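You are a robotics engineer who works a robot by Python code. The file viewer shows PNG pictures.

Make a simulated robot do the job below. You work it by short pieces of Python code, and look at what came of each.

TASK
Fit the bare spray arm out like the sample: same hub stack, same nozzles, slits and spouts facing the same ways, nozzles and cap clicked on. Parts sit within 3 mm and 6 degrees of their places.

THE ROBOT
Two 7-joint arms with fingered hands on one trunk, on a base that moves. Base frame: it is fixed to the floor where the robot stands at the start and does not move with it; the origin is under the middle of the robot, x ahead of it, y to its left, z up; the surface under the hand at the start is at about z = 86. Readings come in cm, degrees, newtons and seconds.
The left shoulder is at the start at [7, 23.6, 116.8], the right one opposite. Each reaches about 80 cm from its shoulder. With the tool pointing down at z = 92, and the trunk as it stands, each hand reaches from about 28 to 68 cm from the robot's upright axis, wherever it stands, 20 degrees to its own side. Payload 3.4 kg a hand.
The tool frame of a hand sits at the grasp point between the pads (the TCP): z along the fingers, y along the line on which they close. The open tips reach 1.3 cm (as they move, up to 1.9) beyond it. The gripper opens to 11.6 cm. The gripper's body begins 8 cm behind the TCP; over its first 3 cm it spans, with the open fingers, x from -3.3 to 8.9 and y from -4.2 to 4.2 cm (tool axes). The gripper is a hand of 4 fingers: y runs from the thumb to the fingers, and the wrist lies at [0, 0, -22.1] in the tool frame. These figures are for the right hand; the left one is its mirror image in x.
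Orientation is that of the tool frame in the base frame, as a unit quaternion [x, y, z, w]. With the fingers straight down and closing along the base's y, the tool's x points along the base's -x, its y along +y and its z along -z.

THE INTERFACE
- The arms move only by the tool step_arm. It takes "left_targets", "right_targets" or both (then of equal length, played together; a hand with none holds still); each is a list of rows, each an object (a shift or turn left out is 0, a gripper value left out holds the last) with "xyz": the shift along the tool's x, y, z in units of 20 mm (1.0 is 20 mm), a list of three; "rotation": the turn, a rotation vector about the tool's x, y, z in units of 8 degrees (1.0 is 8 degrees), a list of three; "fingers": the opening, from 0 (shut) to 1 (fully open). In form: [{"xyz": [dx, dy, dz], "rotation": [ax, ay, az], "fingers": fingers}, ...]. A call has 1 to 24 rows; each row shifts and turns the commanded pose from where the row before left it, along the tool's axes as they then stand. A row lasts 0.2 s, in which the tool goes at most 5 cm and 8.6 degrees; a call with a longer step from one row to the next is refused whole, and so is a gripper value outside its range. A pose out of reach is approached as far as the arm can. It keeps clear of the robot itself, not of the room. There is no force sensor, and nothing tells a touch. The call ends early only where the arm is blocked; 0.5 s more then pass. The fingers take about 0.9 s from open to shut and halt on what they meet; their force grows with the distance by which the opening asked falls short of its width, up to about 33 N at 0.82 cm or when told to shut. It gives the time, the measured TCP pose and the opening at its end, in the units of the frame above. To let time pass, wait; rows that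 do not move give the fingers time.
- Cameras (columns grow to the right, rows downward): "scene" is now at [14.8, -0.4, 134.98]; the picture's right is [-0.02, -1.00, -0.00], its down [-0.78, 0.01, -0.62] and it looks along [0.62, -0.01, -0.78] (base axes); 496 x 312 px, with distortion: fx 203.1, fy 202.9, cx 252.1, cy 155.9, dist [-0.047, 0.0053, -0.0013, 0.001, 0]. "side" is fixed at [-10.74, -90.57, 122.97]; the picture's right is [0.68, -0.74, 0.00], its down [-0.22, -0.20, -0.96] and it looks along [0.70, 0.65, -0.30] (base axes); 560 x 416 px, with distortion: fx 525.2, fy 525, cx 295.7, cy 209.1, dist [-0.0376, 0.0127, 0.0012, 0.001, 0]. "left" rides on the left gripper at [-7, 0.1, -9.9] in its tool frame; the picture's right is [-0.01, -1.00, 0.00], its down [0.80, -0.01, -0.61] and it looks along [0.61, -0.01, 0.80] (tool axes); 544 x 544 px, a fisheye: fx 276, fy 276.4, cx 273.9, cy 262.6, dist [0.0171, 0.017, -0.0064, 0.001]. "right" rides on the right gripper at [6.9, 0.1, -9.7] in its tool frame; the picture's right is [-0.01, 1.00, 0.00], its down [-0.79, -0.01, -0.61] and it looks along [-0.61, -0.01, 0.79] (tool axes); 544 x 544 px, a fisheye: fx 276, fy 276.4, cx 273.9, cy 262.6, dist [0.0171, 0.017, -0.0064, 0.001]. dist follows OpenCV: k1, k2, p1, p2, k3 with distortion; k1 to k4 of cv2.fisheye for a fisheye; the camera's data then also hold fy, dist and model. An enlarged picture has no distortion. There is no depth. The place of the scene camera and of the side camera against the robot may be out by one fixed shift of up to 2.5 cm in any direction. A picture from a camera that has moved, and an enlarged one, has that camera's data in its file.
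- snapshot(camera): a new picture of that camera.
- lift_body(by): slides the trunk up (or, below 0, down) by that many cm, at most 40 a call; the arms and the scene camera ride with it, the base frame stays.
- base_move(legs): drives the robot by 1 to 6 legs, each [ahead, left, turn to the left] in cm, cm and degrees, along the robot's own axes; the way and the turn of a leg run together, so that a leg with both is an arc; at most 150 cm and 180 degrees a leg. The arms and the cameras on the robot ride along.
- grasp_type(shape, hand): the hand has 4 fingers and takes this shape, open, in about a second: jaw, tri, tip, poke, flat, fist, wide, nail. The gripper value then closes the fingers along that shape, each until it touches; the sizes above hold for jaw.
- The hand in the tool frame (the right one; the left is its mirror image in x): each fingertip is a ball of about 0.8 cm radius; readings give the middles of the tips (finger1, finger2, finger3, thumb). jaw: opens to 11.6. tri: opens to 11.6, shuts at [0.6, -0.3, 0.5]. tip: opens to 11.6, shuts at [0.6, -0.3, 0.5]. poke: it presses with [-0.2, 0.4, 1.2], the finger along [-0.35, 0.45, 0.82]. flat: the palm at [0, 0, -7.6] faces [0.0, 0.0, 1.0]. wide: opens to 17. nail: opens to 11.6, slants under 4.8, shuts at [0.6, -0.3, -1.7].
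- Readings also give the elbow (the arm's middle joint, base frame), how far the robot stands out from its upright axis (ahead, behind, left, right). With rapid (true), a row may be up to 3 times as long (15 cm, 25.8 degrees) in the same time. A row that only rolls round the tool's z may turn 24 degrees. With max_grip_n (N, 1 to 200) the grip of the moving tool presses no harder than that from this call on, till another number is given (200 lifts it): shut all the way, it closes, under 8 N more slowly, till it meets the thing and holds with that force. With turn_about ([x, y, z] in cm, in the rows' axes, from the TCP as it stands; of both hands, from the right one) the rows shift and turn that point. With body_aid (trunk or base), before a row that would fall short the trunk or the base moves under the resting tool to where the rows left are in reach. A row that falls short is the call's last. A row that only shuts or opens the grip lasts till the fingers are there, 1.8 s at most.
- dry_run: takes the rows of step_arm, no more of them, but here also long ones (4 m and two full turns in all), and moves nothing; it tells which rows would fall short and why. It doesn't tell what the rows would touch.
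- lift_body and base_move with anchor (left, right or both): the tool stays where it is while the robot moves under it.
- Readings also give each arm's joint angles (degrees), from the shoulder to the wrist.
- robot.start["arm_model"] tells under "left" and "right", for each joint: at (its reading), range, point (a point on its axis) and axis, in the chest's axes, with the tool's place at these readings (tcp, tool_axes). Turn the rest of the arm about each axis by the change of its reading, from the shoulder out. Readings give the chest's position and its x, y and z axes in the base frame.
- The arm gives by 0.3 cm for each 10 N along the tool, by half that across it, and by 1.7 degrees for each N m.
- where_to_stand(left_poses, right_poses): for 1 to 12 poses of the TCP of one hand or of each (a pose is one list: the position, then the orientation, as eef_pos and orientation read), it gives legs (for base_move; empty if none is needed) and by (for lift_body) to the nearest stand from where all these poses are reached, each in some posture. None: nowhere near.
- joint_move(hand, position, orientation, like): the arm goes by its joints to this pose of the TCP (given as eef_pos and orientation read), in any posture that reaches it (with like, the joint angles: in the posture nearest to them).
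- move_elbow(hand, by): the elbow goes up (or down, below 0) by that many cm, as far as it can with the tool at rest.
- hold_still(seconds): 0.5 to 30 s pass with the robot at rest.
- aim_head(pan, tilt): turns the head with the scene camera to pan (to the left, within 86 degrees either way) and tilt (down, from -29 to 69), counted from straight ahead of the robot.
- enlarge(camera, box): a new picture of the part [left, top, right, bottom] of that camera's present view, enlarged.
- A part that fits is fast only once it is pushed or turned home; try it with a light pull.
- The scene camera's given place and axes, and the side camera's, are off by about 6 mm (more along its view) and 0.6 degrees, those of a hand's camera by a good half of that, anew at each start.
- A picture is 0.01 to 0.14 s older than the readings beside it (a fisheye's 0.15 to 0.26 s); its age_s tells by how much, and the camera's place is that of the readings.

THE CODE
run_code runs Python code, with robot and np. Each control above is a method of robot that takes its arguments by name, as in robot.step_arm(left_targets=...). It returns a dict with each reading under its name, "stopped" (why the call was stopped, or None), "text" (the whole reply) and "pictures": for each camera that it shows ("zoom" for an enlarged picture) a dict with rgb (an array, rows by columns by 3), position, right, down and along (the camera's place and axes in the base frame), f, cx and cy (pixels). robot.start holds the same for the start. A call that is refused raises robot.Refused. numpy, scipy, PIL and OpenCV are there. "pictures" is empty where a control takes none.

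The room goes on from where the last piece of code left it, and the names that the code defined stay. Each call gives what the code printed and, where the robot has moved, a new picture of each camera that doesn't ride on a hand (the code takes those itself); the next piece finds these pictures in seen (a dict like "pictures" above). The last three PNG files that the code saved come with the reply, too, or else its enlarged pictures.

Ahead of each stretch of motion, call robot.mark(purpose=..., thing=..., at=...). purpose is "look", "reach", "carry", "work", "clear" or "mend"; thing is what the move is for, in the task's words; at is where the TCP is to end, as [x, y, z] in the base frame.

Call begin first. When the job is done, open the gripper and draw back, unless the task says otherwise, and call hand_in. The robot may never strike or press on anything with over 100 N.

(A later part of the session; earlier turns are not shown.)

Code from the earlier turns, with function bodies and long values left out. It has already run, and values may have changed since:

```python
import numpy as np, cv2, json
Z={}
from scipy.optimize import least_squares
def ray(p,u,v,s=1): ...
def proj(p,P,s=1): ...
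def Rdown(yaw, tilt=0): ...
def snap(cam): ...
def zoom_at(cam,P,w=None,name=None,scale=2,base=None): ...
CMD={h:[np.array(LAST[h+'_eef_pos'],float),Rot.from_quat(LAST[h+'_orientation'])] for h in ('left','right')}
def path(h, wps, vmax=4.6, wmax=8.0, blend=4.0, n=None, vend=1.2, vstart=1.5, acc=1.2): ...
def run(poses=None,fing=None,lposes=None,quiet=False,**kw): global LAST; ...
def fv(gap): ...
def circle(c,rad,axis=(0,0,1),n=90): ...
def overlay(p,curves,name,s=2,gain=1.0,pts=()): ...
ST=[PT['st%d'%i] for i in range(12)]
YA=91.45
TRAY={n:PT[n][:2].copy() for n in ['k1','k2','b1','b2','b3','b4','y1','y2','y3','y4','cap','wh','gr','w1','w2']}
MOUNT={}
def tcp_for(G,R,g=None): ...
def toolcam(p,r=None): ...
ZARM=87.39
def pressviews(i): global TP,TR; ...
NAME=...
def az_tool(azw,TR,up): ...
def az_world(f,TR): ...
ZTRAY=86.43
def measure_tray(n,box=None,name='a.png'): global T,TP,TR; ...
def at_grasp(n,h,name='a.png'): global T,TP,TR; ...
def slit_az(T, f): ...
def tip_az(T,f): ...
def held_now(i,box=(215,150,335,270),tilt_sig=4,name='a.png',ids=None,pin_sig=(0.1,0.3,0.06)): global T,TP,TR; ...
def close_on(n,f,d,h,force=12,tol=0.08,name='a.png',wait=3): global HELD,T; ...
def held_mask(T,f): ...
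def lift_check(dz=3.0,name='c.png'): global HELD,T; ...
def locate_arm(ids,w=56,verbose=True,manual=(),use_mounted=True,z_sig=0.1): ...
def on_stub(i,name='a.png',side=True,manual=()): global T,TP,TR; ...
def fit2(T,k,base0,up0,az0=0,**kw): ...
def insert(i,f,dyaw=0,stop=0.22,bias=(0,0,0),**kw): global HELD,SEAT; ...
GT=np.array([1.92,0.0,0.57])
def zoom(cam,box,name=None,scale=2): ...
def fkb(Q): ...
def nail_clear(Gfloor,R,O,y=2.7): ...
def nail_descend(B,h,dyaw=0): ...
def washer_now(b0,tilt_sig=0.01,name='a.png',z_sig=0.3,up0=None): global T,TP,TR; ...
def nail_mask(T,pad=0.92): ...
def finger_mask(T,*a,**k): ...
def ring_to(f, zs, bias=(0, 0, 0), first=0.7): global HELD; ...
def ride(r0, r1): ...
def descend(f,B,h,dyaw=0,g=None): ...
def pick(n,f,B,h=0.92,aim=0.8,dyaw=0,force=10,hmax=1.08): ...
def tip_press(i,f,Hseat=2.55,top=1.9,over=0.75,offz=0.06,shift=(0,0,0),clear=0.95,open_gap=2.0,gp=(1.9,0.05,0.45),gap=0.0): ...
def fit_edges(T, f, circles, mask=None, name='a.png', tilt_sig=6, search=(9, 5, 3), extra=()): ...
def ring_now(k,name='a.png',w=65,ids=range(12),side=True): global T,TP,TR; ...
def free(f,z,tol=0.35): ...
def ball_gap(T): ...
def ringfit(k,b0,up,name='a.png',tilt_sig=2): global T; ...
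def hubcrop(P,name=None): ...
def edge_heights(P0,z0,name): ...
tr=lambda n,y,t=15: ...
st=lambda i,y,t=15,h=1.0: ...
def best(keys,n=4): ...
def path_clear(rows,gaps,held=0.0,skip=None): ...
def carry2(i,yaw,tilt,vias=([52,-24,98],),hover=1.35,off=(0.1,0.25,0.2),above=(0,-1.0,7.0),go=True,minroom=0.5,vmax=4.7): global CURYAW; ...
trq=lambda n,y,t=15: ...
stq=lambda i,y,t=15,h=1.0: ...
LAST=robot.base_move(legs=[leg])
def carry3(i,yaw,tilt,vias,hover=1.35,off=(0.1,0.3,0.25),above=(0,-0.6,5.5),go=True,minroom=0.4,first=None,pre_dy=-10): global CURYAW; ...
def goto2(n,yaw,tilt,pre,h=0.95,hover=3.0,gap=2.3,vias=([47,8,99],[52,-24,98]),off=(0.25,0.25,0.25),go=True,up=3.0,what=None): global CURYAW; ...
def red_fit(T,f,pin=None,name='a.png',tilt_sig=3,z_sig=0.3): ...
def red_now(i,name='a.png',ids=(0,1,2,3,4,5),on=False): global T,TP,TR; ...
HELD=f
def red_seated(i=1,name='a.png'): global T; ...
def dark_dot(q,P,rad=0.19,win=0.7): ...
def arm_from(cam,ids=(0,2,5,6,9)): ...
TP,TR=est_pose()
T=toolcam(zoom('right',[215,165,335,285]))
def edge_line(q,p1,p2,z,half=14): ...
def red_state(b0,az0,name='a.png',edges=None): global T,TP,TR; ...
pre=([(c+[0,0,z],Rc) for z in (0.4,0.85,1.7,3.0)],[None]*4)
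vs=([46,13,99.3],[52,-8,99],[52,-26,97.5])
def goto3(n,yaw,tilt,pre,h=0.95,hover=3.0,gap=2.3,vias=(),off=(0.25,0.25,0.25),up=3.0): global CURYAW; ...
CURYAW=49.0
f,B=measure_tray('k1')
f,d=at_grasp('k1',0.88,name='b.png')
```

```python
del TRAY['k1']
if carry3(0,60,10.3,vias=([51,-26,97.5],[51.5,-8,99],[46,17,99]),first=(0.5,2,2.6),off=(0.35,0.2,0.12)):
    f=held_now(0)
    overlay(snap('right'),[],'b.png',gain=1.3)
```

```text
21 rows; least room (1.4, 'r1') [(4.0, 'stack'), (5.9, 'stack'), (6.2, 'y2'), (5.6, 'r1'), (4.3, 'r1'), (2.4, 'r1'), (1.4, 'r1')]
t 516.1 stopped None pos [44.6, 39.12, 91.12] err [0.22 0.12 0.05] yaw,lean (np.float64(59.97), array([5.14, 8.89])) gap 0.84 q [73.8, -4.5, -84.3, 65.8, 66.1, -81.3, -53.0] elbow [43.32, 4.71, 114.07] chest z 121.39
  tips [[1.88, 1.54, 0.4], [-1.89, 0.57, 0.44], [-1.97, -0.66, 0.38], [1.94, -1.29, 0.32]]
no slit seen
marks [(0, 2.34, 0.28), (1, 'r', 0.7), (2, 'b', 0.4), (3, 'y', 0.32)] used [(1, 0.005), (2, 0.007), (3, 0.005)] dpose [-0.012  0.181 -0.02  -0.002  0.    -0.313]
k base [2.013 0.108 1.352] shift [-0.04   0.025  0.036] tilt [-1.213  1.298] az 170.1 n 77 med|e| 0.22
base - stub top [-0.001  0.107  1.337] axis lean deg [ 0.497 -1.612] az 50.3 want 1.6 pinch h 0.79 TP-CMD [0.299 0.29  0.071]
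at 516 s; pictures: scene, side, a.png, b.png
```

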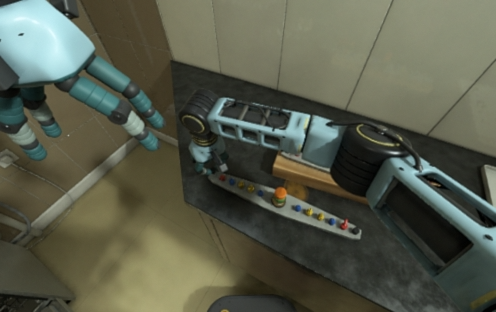

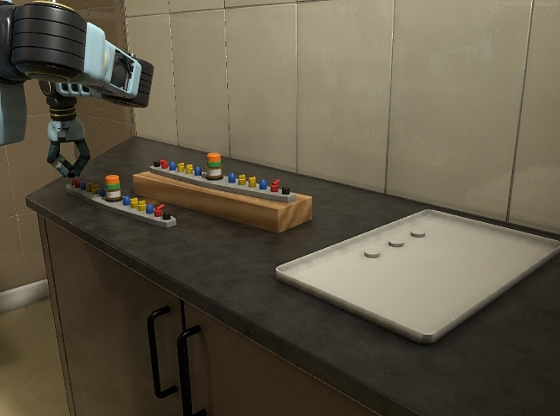

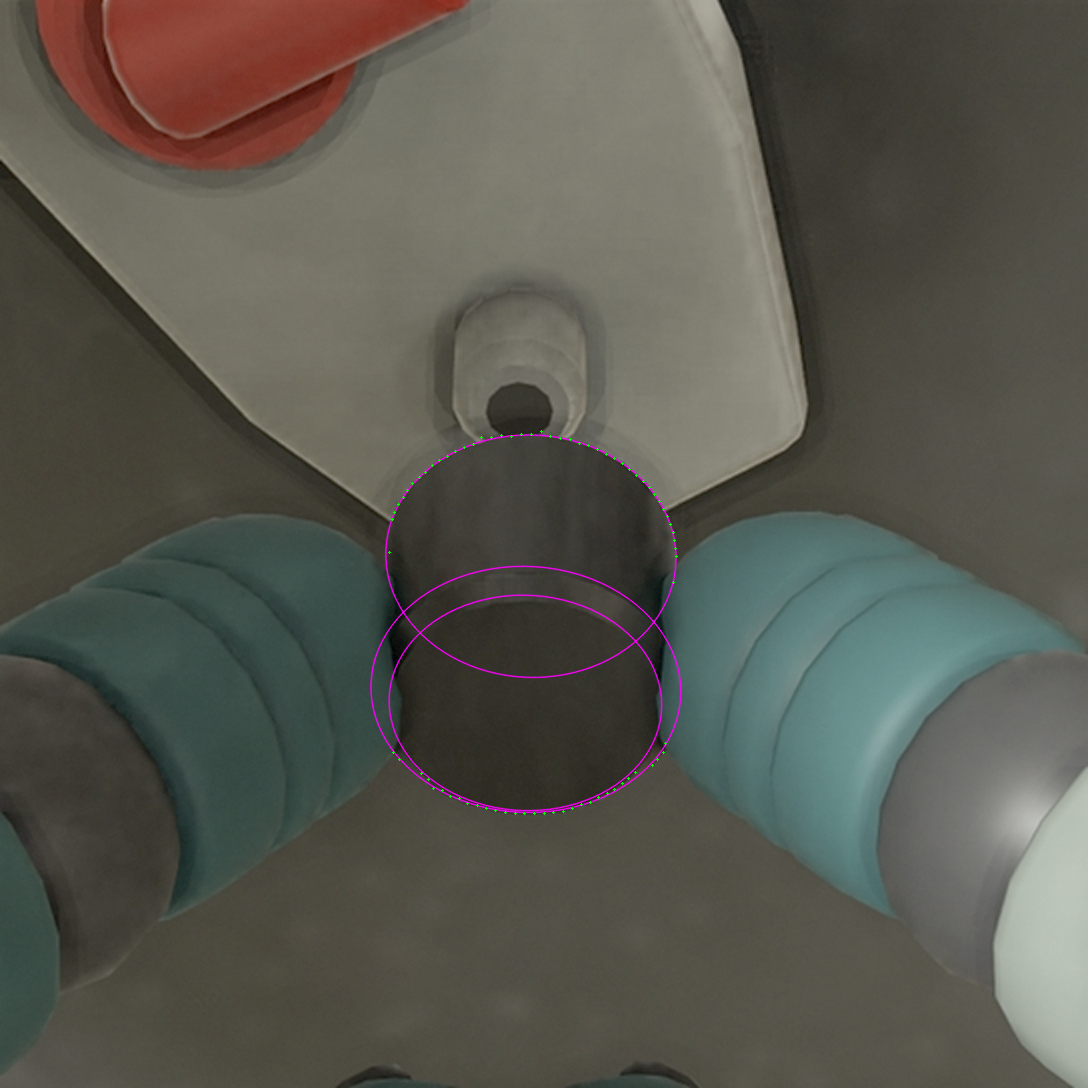

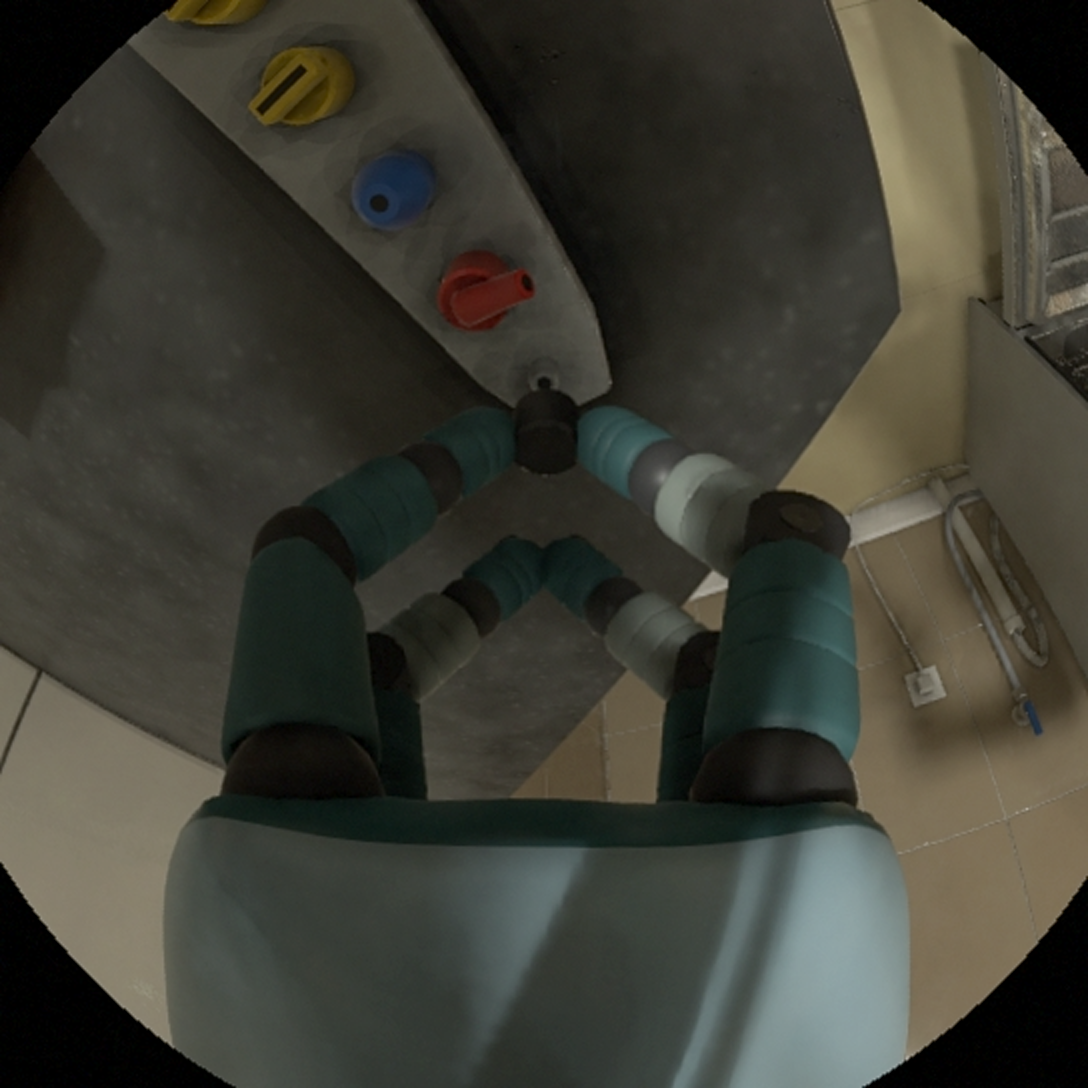

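```python
print(T['rgb'].shape,(proj(T,TR.inv().apply(ST[0]-TP))[0]+.5)*2-.5)
TP,TR=locate_arm([1,2,3],manual=[(0,T,519.5,411)])
print('base - stub top',TP+TR.apply(f['b'])-ST[0],'TP-CMD',TP-CMD['right'][0])
```

```text
(544, 544, 3) [521.041 409.492]
no slit seen
marks [(1, 'r', 0.72), (2, 'b', 0.37), (3, 'y', 0.3)] used [(1, 0.006), (2, 0.007), (3, 0.002), (0, 0.002)] dpose [-0.025  0.182 -0.024  0.     0.005 -0.395]
base - stub top [-0.012  0.106  1.333] TP-CMD [0.286 0.291 0.067]
at 516 s; pictures: 1864_zoom.png, 1865_zoom.png, 1866_zoom.png
```

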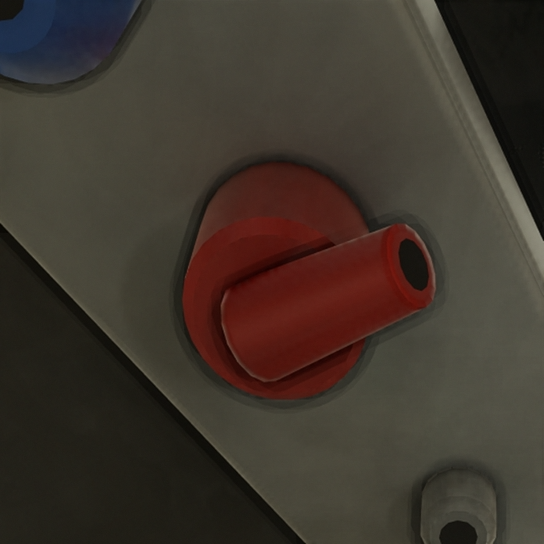

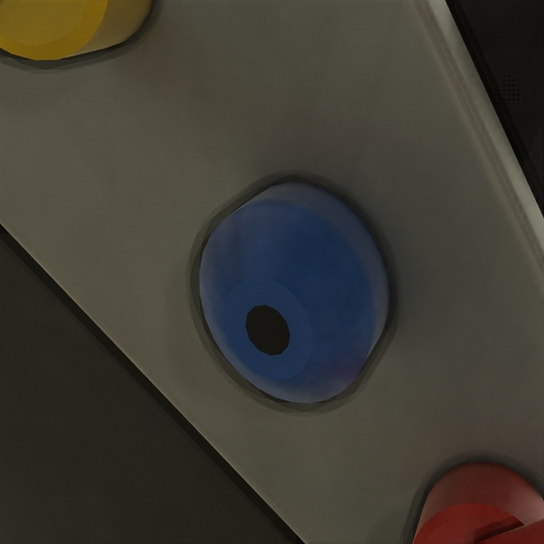

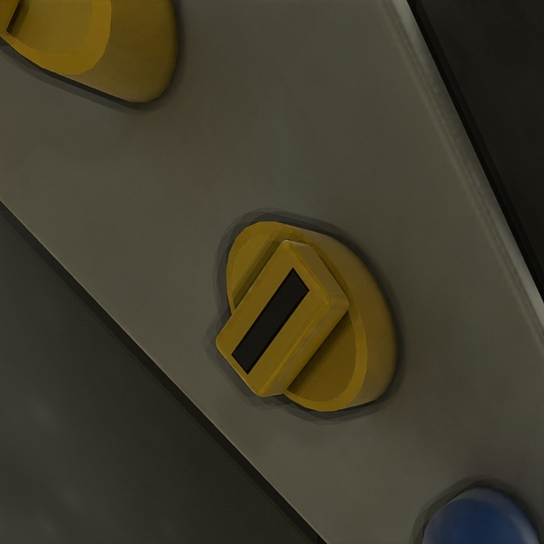

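```python
fk=f
def mounted_fit(i,name='c.png',w=45):
    k=MOUNT[i][0]; up=TR.inv().apply([0,0,1]); b0=TR.inv().apply(np.array([*ST[i][:2],ZARM])-TP)
    u,v=proj(toolcam(snap('right')),b0+up)[0]; Tq=toolcam(zoom('right',[int(u-w),int(v-w),int(u+w),int(v+w)]))
    az=YA-90+(180 if i==1 else 0)
    g=fit2(Tq,k,b0,up,az_tool(az,TR,up),pos_sig=(1,1,0.2),tilt_sig=0.5,az_sig=10,mask=finger_mask(Tq),name=name,search=(20,8,4))
    s=''
    if k=='r': d,l=tip_az(Tq,g); s='tip az %.1f len %.2f'%(az_world({'dir':d},TR)%360,l)
    if k=='y': s='slit az %.1f'%az_world({'dir':slit_az(Tq,g)[0]},TR)
    print(i,k,'base-seat',TP+TR.apply(g['b'])-[*ST[i][:2],ZARM],'az',round(az_world(g,TR)%360,1),s,'want',round(az%360,1)); return g
try:
    mounted_fit(1); mounted_fit(2,name=None); mounted_fit(3,name=None)
except Exception as e: print(e)
insert(0,fk,stop=0.28,bias=(0,0,0))
f=on_stub(0)
```

```text
r base [ 4.992 -1.504  2.86 ] shift [ 0.012 -0.004  0.042] tilt [0.563 0.024] az -60.8 n 191 med|e| 0.3
1 r base-seat [-0.009 -0.008  0.042] az 179.5 tip az 179.8 len 1.41 want 181.6
b base [ 7.508 -3.095  2.529] shift [-0.017  0.029 -0.078] tilt [0.238 0.359] az 121.3 n 147 med|e| 0.25
2 b base-seat [ 0.033  0.    -0.078] az 1.6  want 1.6
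no slit seen
y base [10.041 -4.636  2.031] shift [ 0.     0.012 -0.036] tilt [-0.062  0.087] az 122.3 n 147 med|e| 0.21
3 y base-seat [ 0.01  -0.006 -0.036] az 2.6 slit az 2.6 want 1.6
t 517.9 stopped None pos [44.65, 38.94, 89.54] err [0.26 0.04 0.25] yaw,lean (np.float64(59.97), array([5.14, 8.89])) gap 0.86 q [73.0, -4.7, -86.5, 64.5, 66.3, -78.8, -53.1] elbow [42.75, 4.87, 114.17] chest z 121.65
  tips [[1.88, 1.54, 0.4], [-1.89, 0.57, 0.44], [-1.89, -0.58, 0.38], [1.86, -1.27, 0.43]]
no slit seen
k base [2.05  0.108 1.159] shift [ 0.067 -0.005  0.184] tilt [-4.793 -3.18 ] az 170.1 n 77 med|e| 0.68
base - seat [-0.047 -0.126  0.61 ] lean [ 6.214 -1.159] az 50.8  want 1.6 pinch h 0.61 TP-CMD [0.279 0.219 0.213]
at 518 s; pictures: scene, side, c.png, a.png, b.png
```

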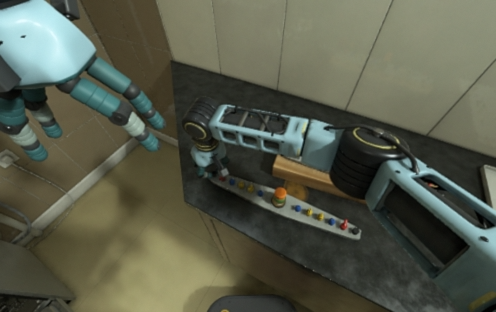

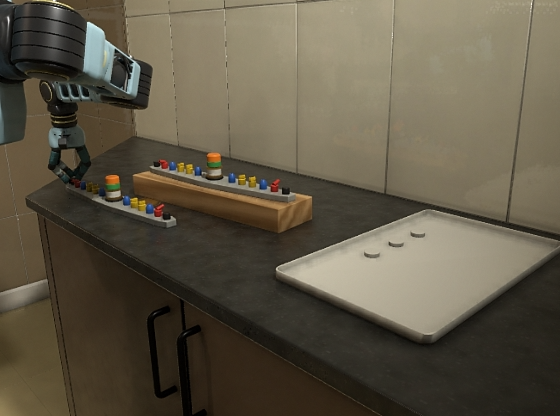

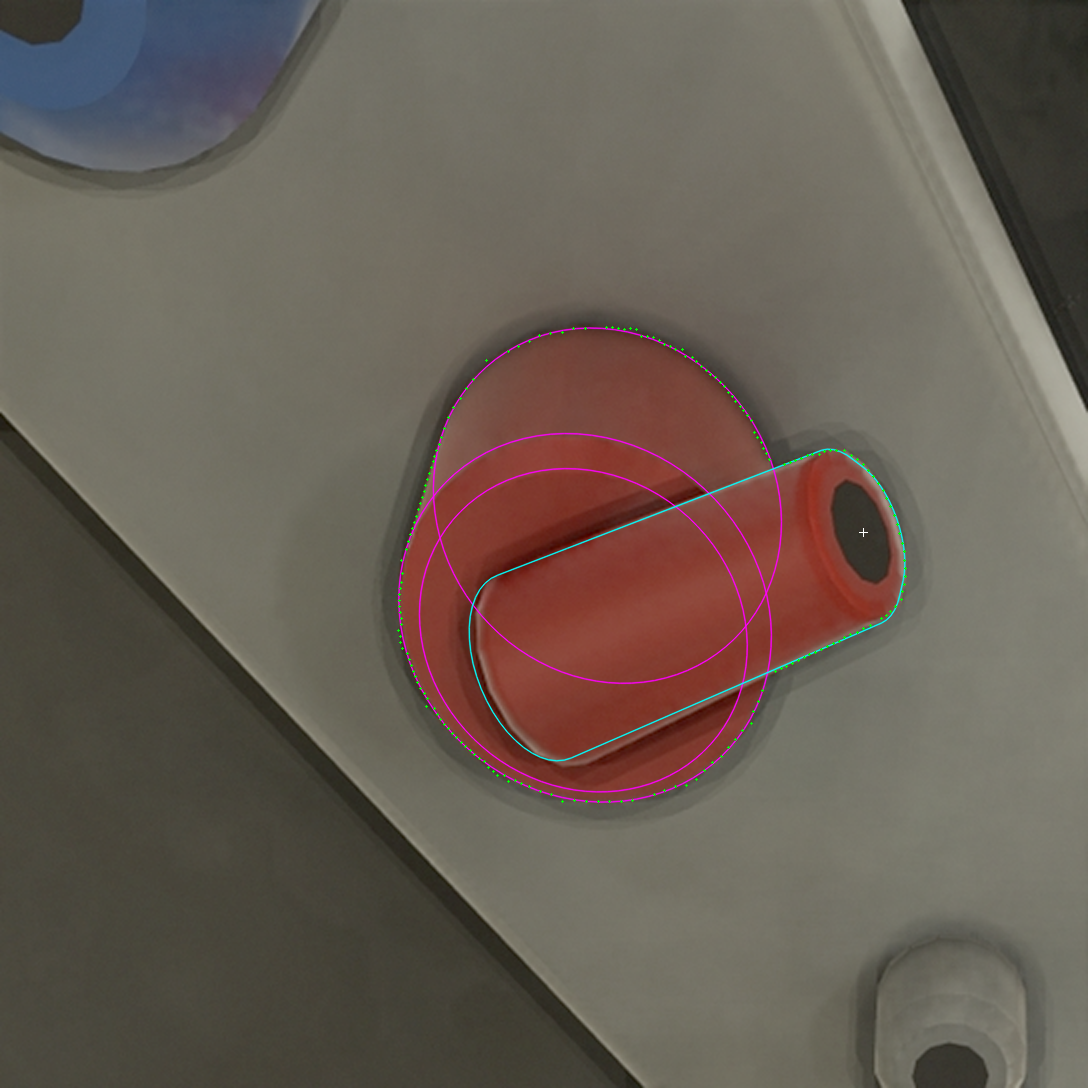

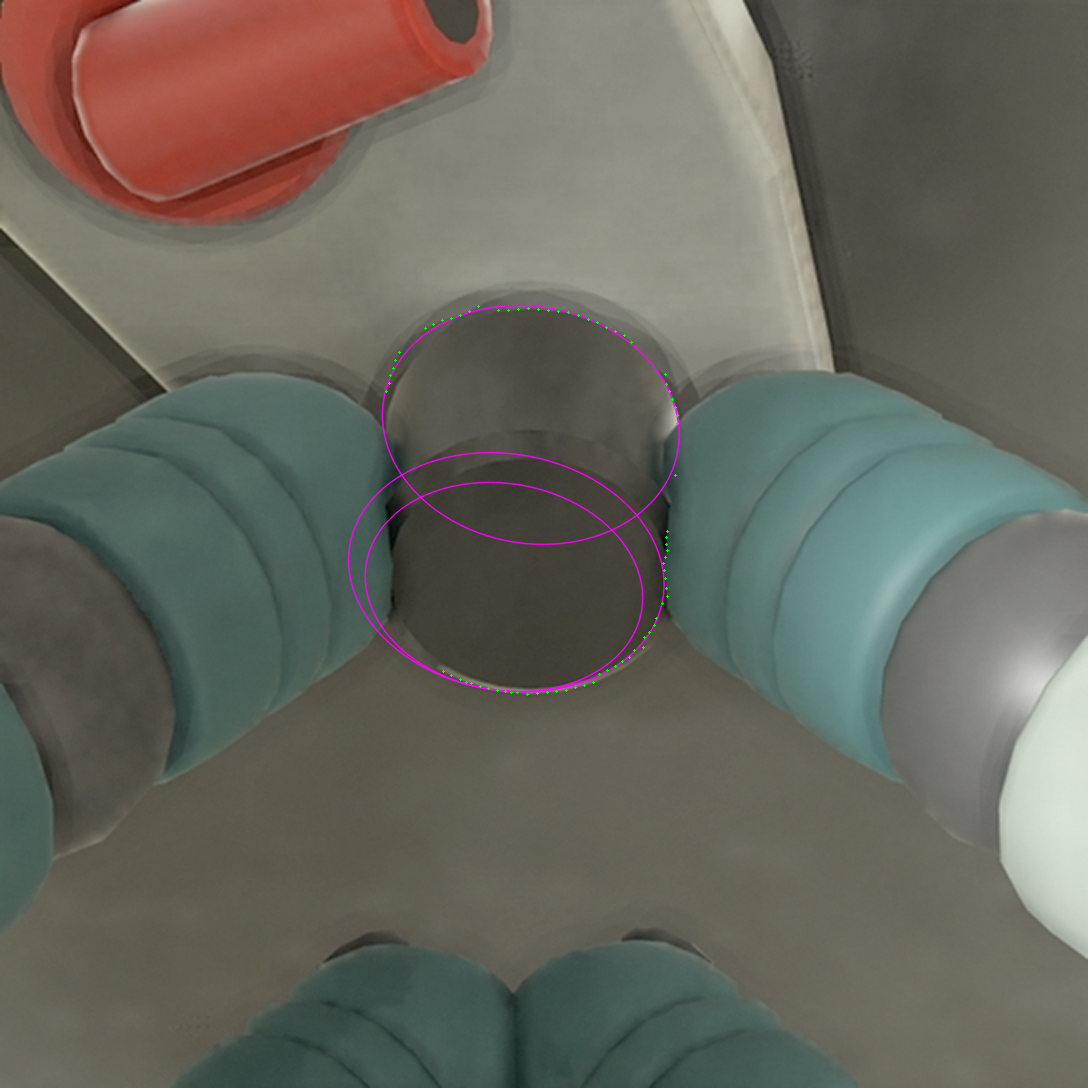

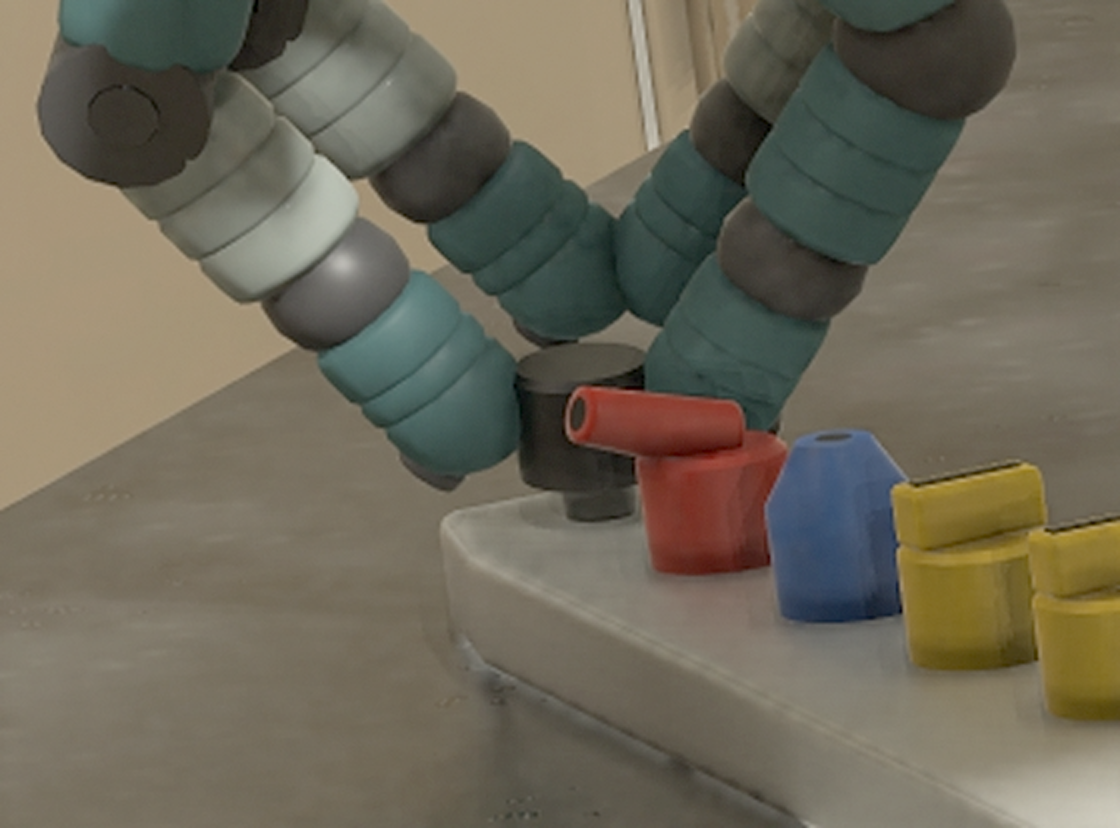

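```python
up=TR.inv().apply([0,0,1])
best=None
for db in ([0,0,0],[-0.05,0,-0.05],[-0.1,0,-0.05],[-0.05,0,-0.1]):
    g=fit2(T,'k',fk['b']+np.array(db),fk['up'],fk['az'],pos_sig=(1,0.05,0.15),tilt_sig=1.5,mask=held_mask(T,fk),name=None,search=(6,4,3))
    if best is None or g['err']<best['err']: best=g
g=fit2(T,'k',best['b'],best['up'],fk['az'],pos_sig=(1,0.05,0.15),tilt_sig=1.5,mask=held_mask(T,fk),name='a.png',search=(4,3))
g['h']=float((GT-g['b'])@g['up']); g['n']='k1'
print('base - seat',TP+TR.apply(g['b'])-[*ST[0][:2],ZARM],'lean',np.degrees(TR.apply(g['up'])[:2]),g['h'])
```

```text
k base [2.288 0.114 0.773] shift [ 0.363 -0.02   0.528] tilt [ 0.397 -0.223] az 170.1 n 65 med|e| 1.1
k base [2.009 0.091 1.196] shift [0.062 0.015 0.097] tilt [-1.491 -0.158] az 170.1 n 63 med|e| 1.03
k base [2.007 0.094 1.199] shift [0.108 0.011 0.087] tilt [-1.631 -0.234] az 170.1 n 64 med|e| 1.07
k base [2.029 0.085 1.167] shift [0.078 0.02  0.074] tilt [-1.616 -0.188] az 170.1 n 69 med|e| 1.09
k base [2.063 0.086 1.108] shift [ 0.067 -0.     0.079] tilt [-1.852 -0.852] az 170.1 n 69 med|e| 0.9
base - seat [-0.039 -0.155  0.658] lean [ 3.893 -2.328] 0.5601613375658169
at 518 s; pictures: a.png
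```

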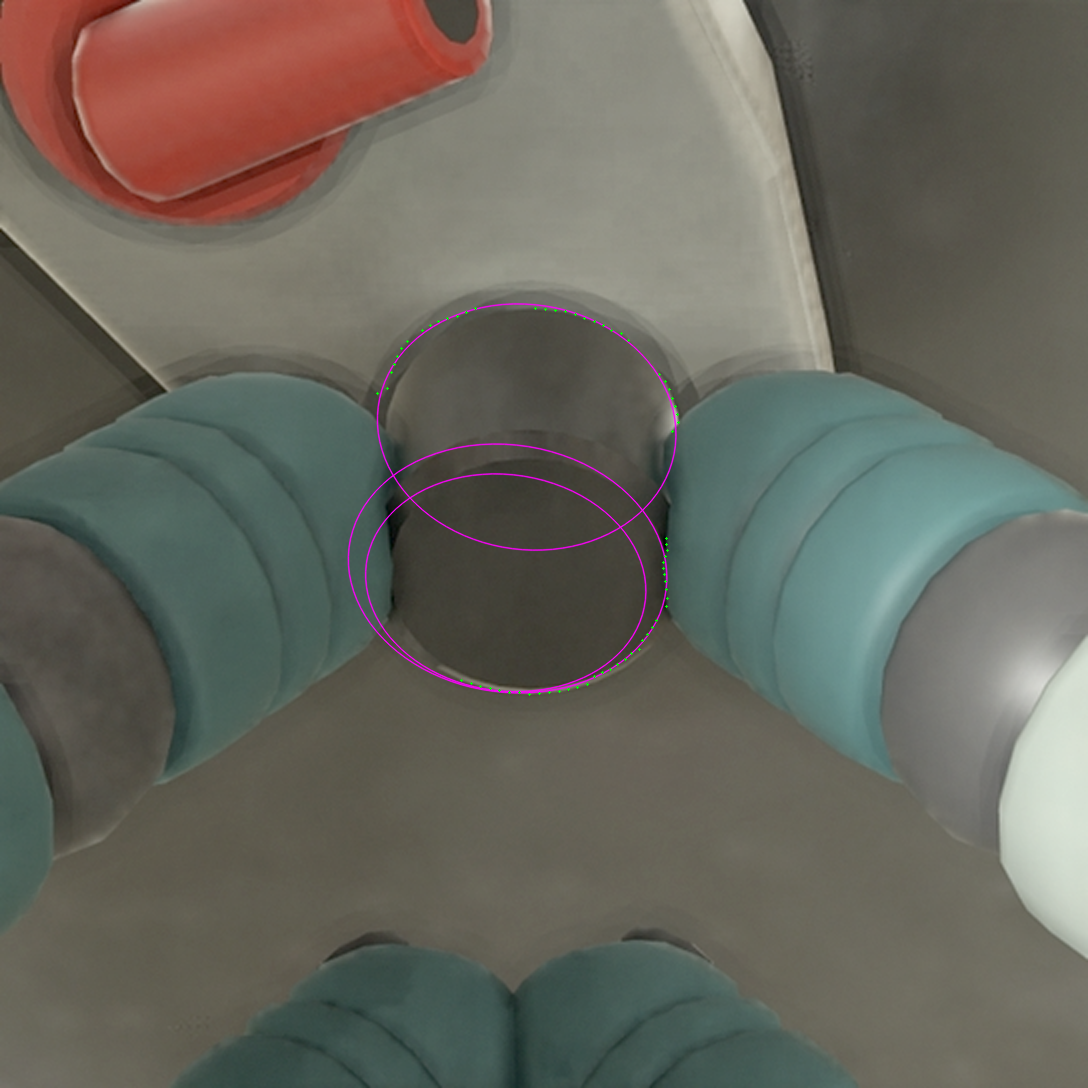

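```python
topp=np.array([(528,459),(528,688),(392,574),(665,574),(440,664),(620,660),(450,477),(600,474)],float)
basep=np.array([(530,309),(460,317),(600,321),(400,356),(660,368)],float)
def res(x):
    b=x[:3]; u=fk['up']+np.r_[x[3:5],0]; u/=np.linalg.norm(u); r=[]
    for pts,h,rr in ((topp,1.3,0.7),(basep,0.02,0.8)):
        for p in pts:
            o,d=ray(T,*((p+.5)/2-.5)); c=b+u*h; P=o+d*((c-o)@u)/(d@u); r.append((np.linalg.norm(P-c)-rr)/0.015)
    return np.r_[r,x[3:5]/0.07,(b[2]-1.3)/0.1]
s_=least_squares(res,np.r_[fk['b'],0,0]); x=s_.x; u=fk['up']+np.r_[x[3:5],0]; u/=np.linalg.norm(u)
g=dict(fk,b=x[:3],up=u); g['h']=float((GT-g['b'])@u)
print(x,s_.fun.round(1)); print('base - seat',TP+TR.apply(g['b'])-[*ST[0][:2],ZARM],'lean',np.degrees(TR.apply(g['up'])[:2]),g['h'])
overlay(T,[],'a.png',gain=2.0)
im=cv2.imread('a.png')
for h,rr in ((1.3,0.7),(0.02,0.8),(1.2,0.8)):
    uv=(proj(T,circle(g['b']+u*h,rr,u))+.5)*2-.5; cv2.polylines(im,[np.round(uv).astype(np.int32)],True,(255,0,255),1)
cv2.imwrite('a.png',im)
```

```text
[1.99  0.084 1.199 0.046 0.032] [ 0.   0.3 -1.4 -1.   0.5  0.4  0.6  0.3 -1.8  0.2  0.   1.8  1.6  0.7  0.5 -1. ]
base - seat [ 0.007 -0.08   0.582] lean [-2.425 -2.936] 0.63210054431819
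at 518 s; pictures: a.png
```

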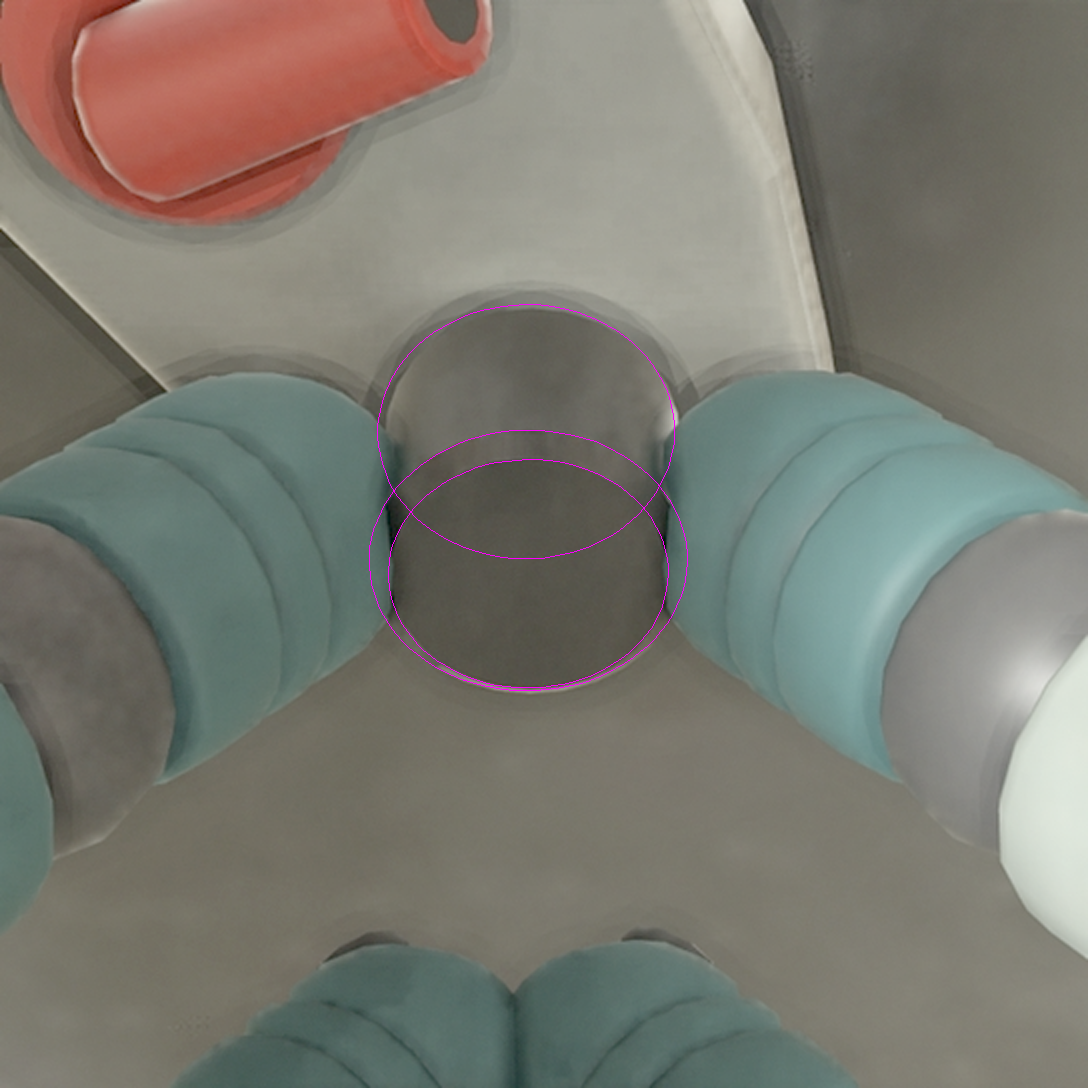

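```python
c,Rc=CMD['right']
run([(c+[0,0.06,-0.04],Rc),(c+[0,0.1,-0.12],Rc)])
TP,TR=locate_arm([1,2,3,4]); T=toolcam(zoom('right',[215,165,335,285])); overlay(T,[],'a.png',gain=2.0)
print('TP-CMD',TP-CMD['right'][0],'base - seat (as before in hand)',TP+TR.apply(g['b'])-[*ST[0][:2],ZARM])
Z['d8']=zoom_at('side',ST[0]+[0,0,.5],50); overlay(Z['d8'],[],'b.png',gain=1.6)
```

```text
t 518.5 stopped None pos [44.64, 38.93, 89.51] err [ 0.25 -0.07  0.34] yaw,lean (np.float64(59.97), array([5.14, 8.89])) gap 0.74 q [73.0, -4.7, -86.5, 64.5, 66.3, -78.8, -53.1] elbow [42.95, 4.89, 113.58] chest z 121.66
  tips [[1.94, 1.45, 0.39], [-1.88, 0.59, 0.48], [-1.89, -0.58, 0.38], [1.86, -1.27, 0.43]]
no slit seen
marks [(1, 'r', 0.72), (2, 'b', 0.38), (3, 'y', 0.31)] used [(1, 0.007), (2, 0.009), (3, 0.006)] dpose [ 0.025  0.19  -0.06  -0.004 -0.006 -0.325]
TP-CMD [0.281 0.115 0.312] base - seat (as before in hand) [ 0.01  -0.085  0.561]
at 519 s; pictures: scene, side, a.png, b.png
```

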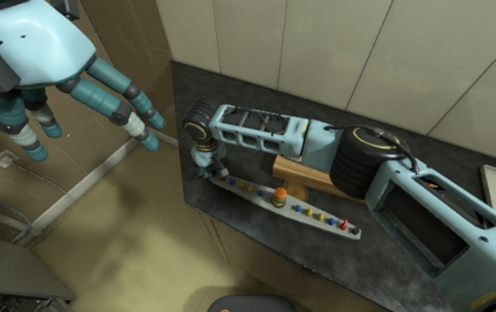

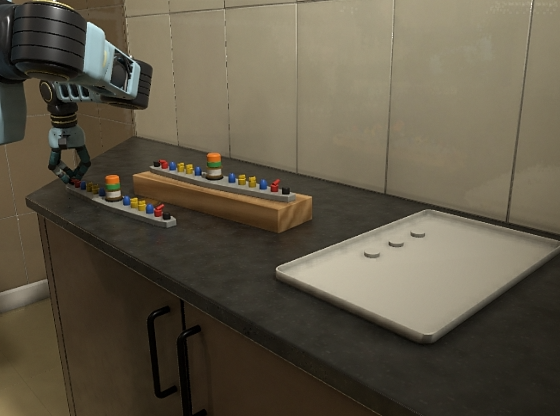

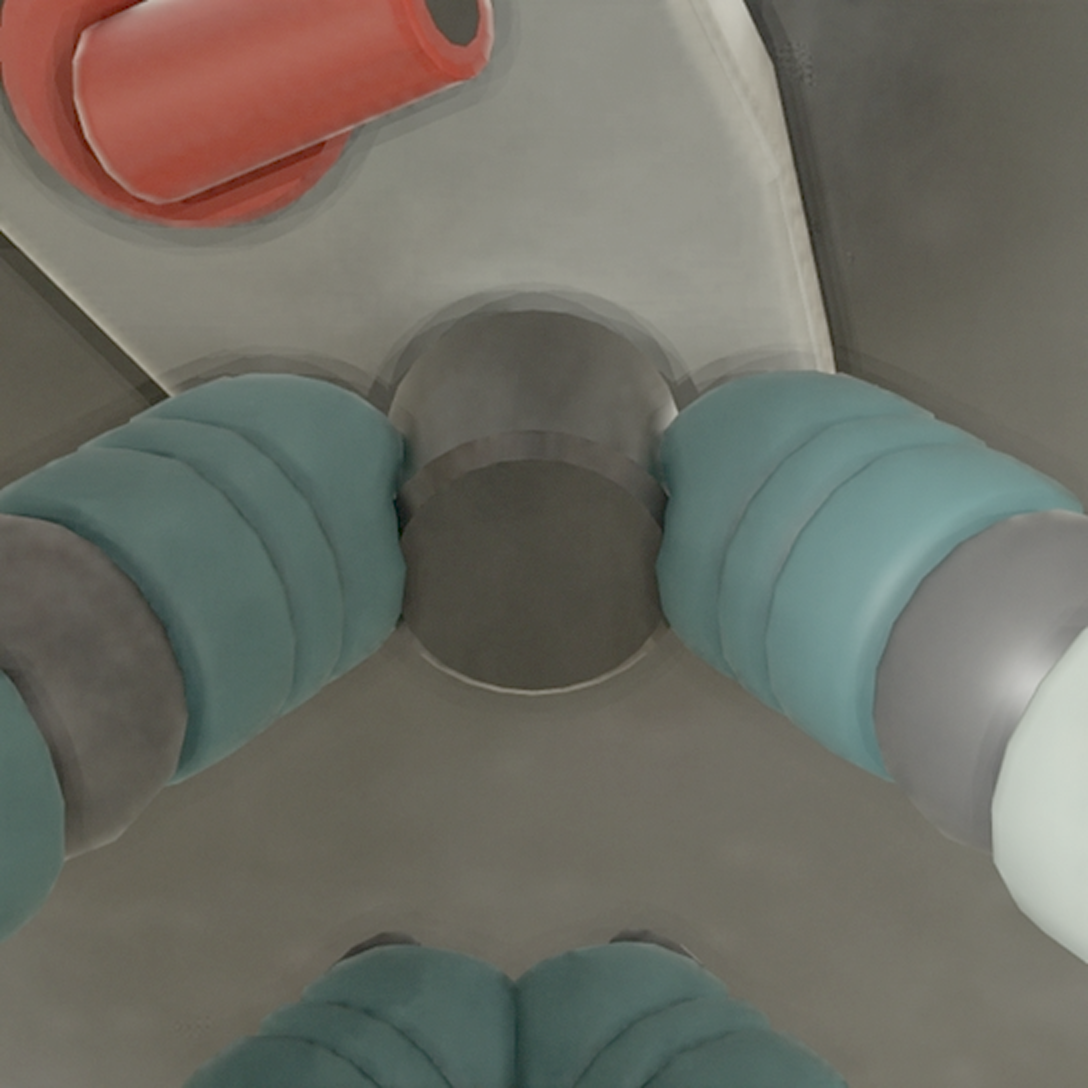

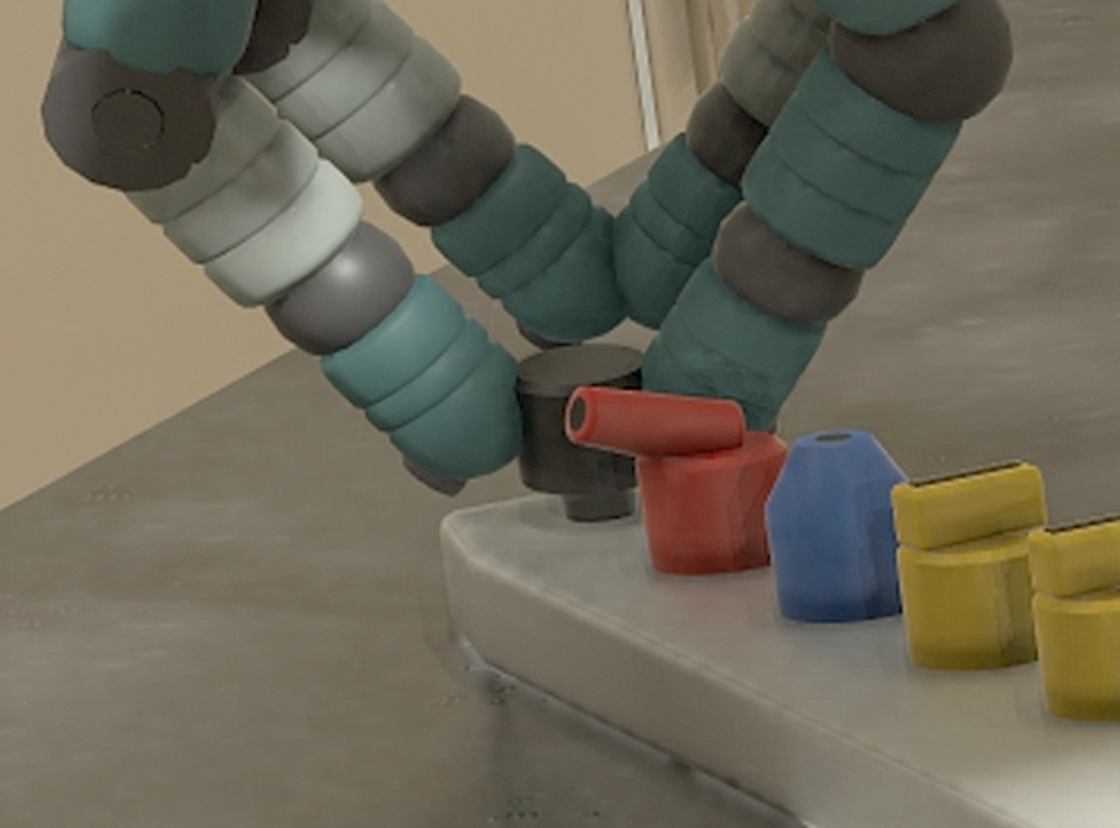

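```python
tip_press(0,g,Hseat=2.05,top=1.3,over=0.78,offz=0.18,shift=(-0.06,-0.13,0),open_gap=2.05)
pressviews(0)
```

```text
shift [-0.075  0.01   0.   ] lat [0.045 0.077 0.   ]
t 522.7 stopped None pos [44.67, 39.05, 90.39] err [ 0.32 -0.02  1.13] yaw,lean (np.float64(59.89), array([5.13, 8.49])) gap 0.0 q [73.5, -5.4, -85.7, 63.6, 66.6, -79.9, -53.7] elbow [43.24, 5.14, 113.97] chest z 121.53
  tips [[1.84, 0.59, 0.37], [-1.84, 0.62, 0.47], [-1.89, -0.58, 0.38], [1.76, -0.69, 0.49]]
no slit seen
[ 0.08  -0.099  2.156] TP-CMD [0.331 0.122 1.058]
at 523 s; pictures: scene, side, a.png, b.png
```

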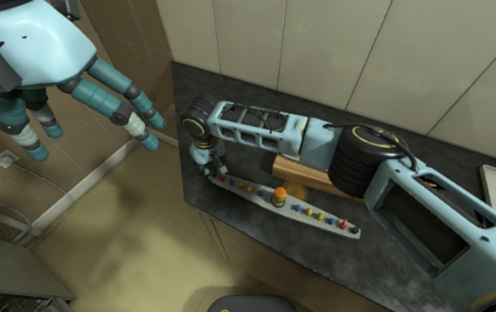

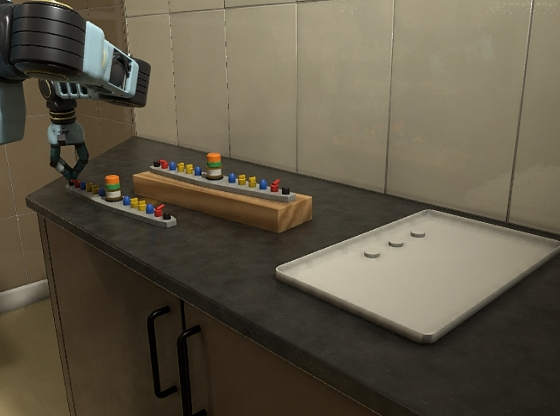

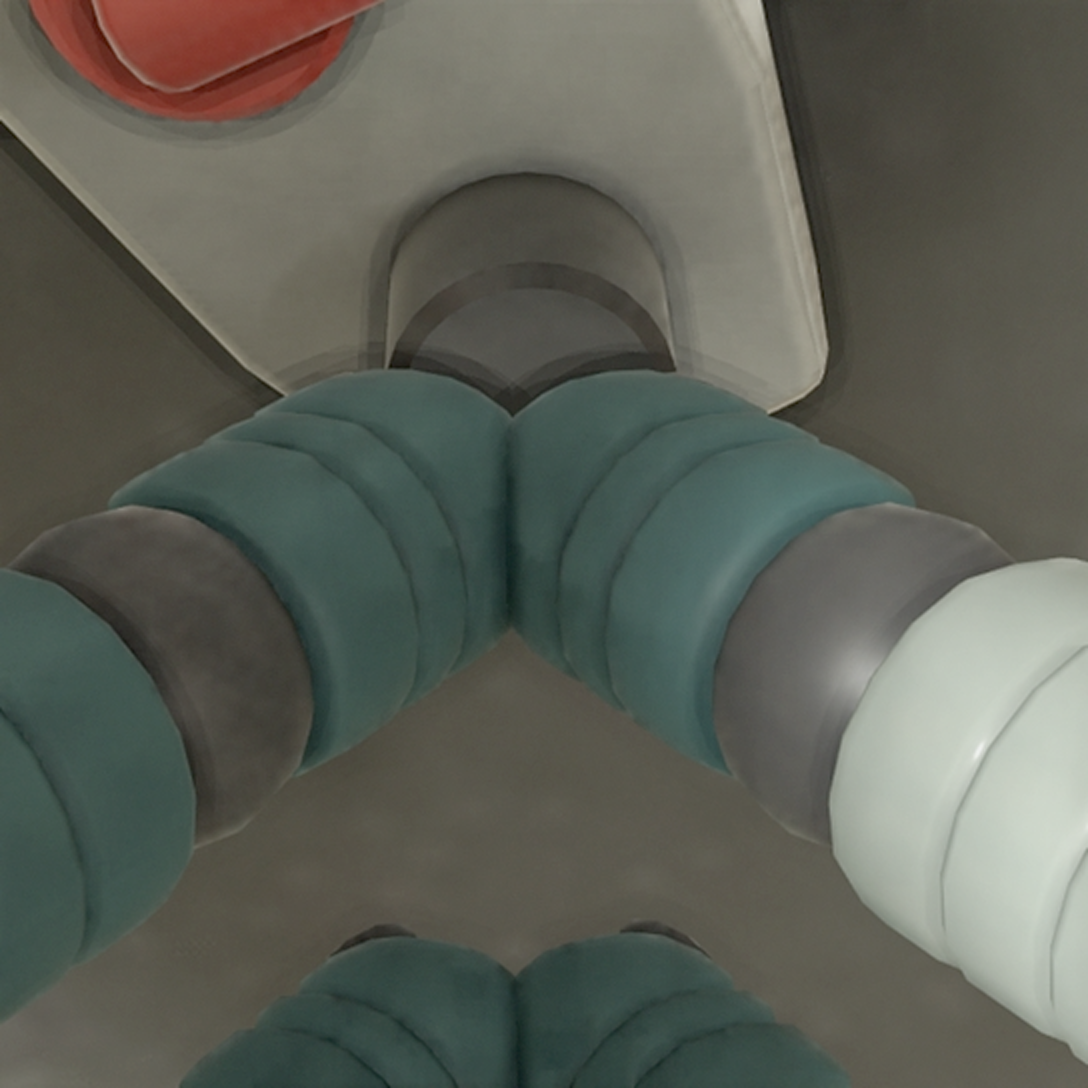

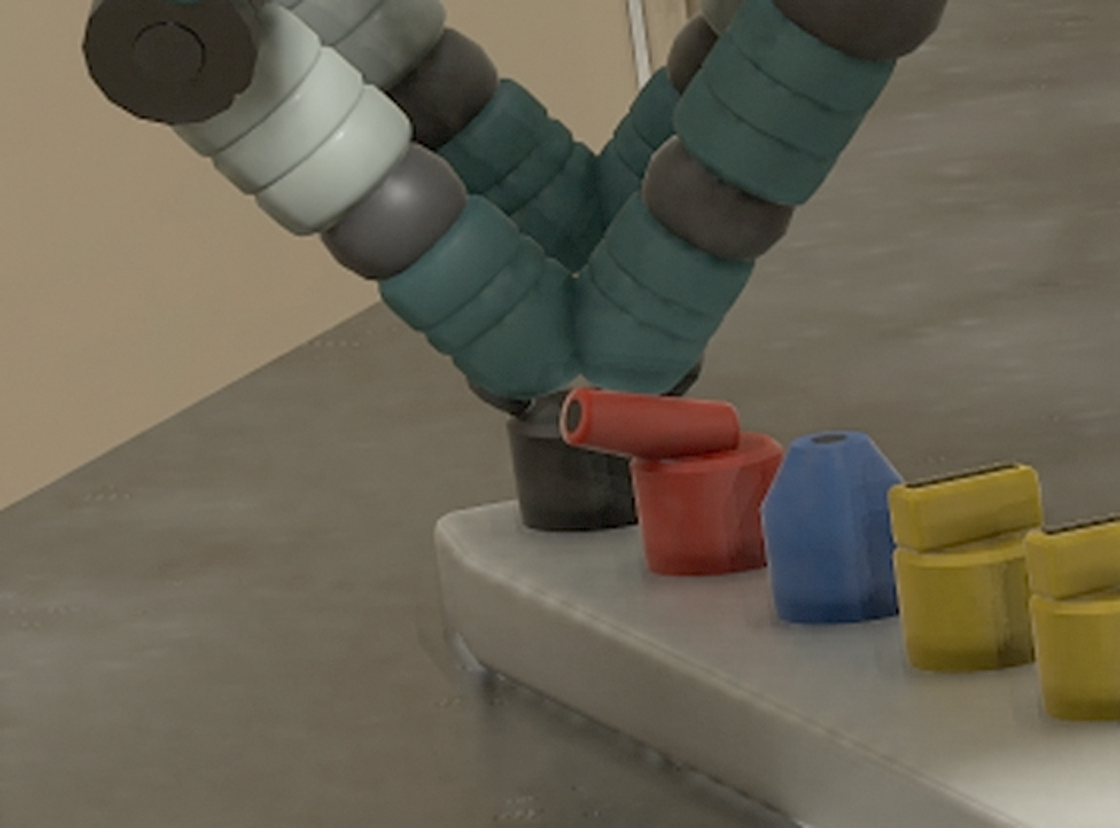

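```python
import types
MOUNT[0]='k1'
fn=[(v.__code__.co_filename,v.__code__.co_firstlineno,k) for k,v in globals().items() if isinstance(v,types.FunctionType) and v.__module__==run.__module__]
print([k for _,_,k in fn])
import linecache
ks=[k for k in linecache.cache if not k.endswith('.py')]; print(len(ks),ks[:3],ks[-3:])
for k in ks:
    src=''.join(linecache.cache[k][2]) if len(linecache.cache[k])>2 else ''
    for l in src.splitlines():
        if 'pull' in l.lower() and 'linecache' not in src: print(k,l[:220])
```

```text
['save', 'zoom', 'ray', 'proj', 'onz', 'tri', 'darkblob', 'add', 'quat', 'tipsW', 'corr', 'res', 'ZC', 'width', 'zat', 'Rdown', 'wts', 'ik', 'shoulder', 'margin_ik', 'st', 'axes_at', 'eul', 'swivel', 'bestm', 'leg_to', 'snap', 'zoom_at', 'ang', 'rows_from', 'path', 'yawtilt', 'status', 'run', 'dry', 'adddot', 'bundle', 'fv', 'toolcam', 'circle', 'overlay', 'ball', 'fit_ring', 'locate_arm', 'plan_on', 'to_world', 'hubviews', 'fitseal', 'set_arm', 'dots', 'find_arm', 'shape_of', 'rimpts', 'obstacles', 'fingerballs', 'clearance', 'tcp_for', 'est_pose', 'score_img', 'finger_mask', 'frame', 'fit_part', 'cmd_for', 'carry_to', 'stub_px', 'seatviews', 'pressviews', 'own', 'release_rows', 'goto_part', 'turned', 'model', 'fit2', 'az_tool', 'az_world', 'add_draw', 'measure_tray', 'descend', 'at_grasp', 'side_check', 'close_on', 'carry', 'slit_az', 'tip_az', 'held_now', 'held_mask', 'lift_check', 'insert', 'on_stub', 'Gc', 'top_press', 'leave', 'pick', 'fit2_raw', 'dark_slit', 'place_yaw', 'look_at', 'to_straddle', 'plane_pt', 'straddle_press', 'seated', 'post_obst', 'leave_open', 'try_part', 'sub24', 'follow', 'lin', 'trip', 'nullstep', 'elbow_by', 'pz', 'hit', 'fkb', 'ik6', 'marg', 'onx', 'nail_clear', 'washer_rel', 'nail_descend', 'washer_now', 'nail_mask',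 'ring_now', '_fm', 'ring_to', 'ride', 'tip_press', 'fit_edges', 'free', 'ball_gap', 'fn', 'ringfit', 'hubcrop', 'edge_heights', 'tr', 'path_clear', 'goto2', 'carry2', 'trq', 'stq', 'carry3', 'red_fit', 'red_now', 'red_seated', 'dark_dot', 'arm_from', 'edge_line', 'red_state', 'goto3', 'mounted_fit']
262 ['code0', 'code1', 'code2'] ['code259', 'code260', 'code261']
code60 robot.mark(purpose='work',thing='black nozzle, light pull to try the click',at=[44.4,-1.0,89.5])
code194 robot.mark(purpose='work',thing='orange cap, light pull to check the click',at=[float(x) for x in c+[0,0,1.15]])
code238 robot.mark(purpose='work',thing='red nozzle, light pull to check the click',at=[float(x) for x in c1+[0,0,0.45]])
at 523 s; pictures: none, as the robot has not moved
```

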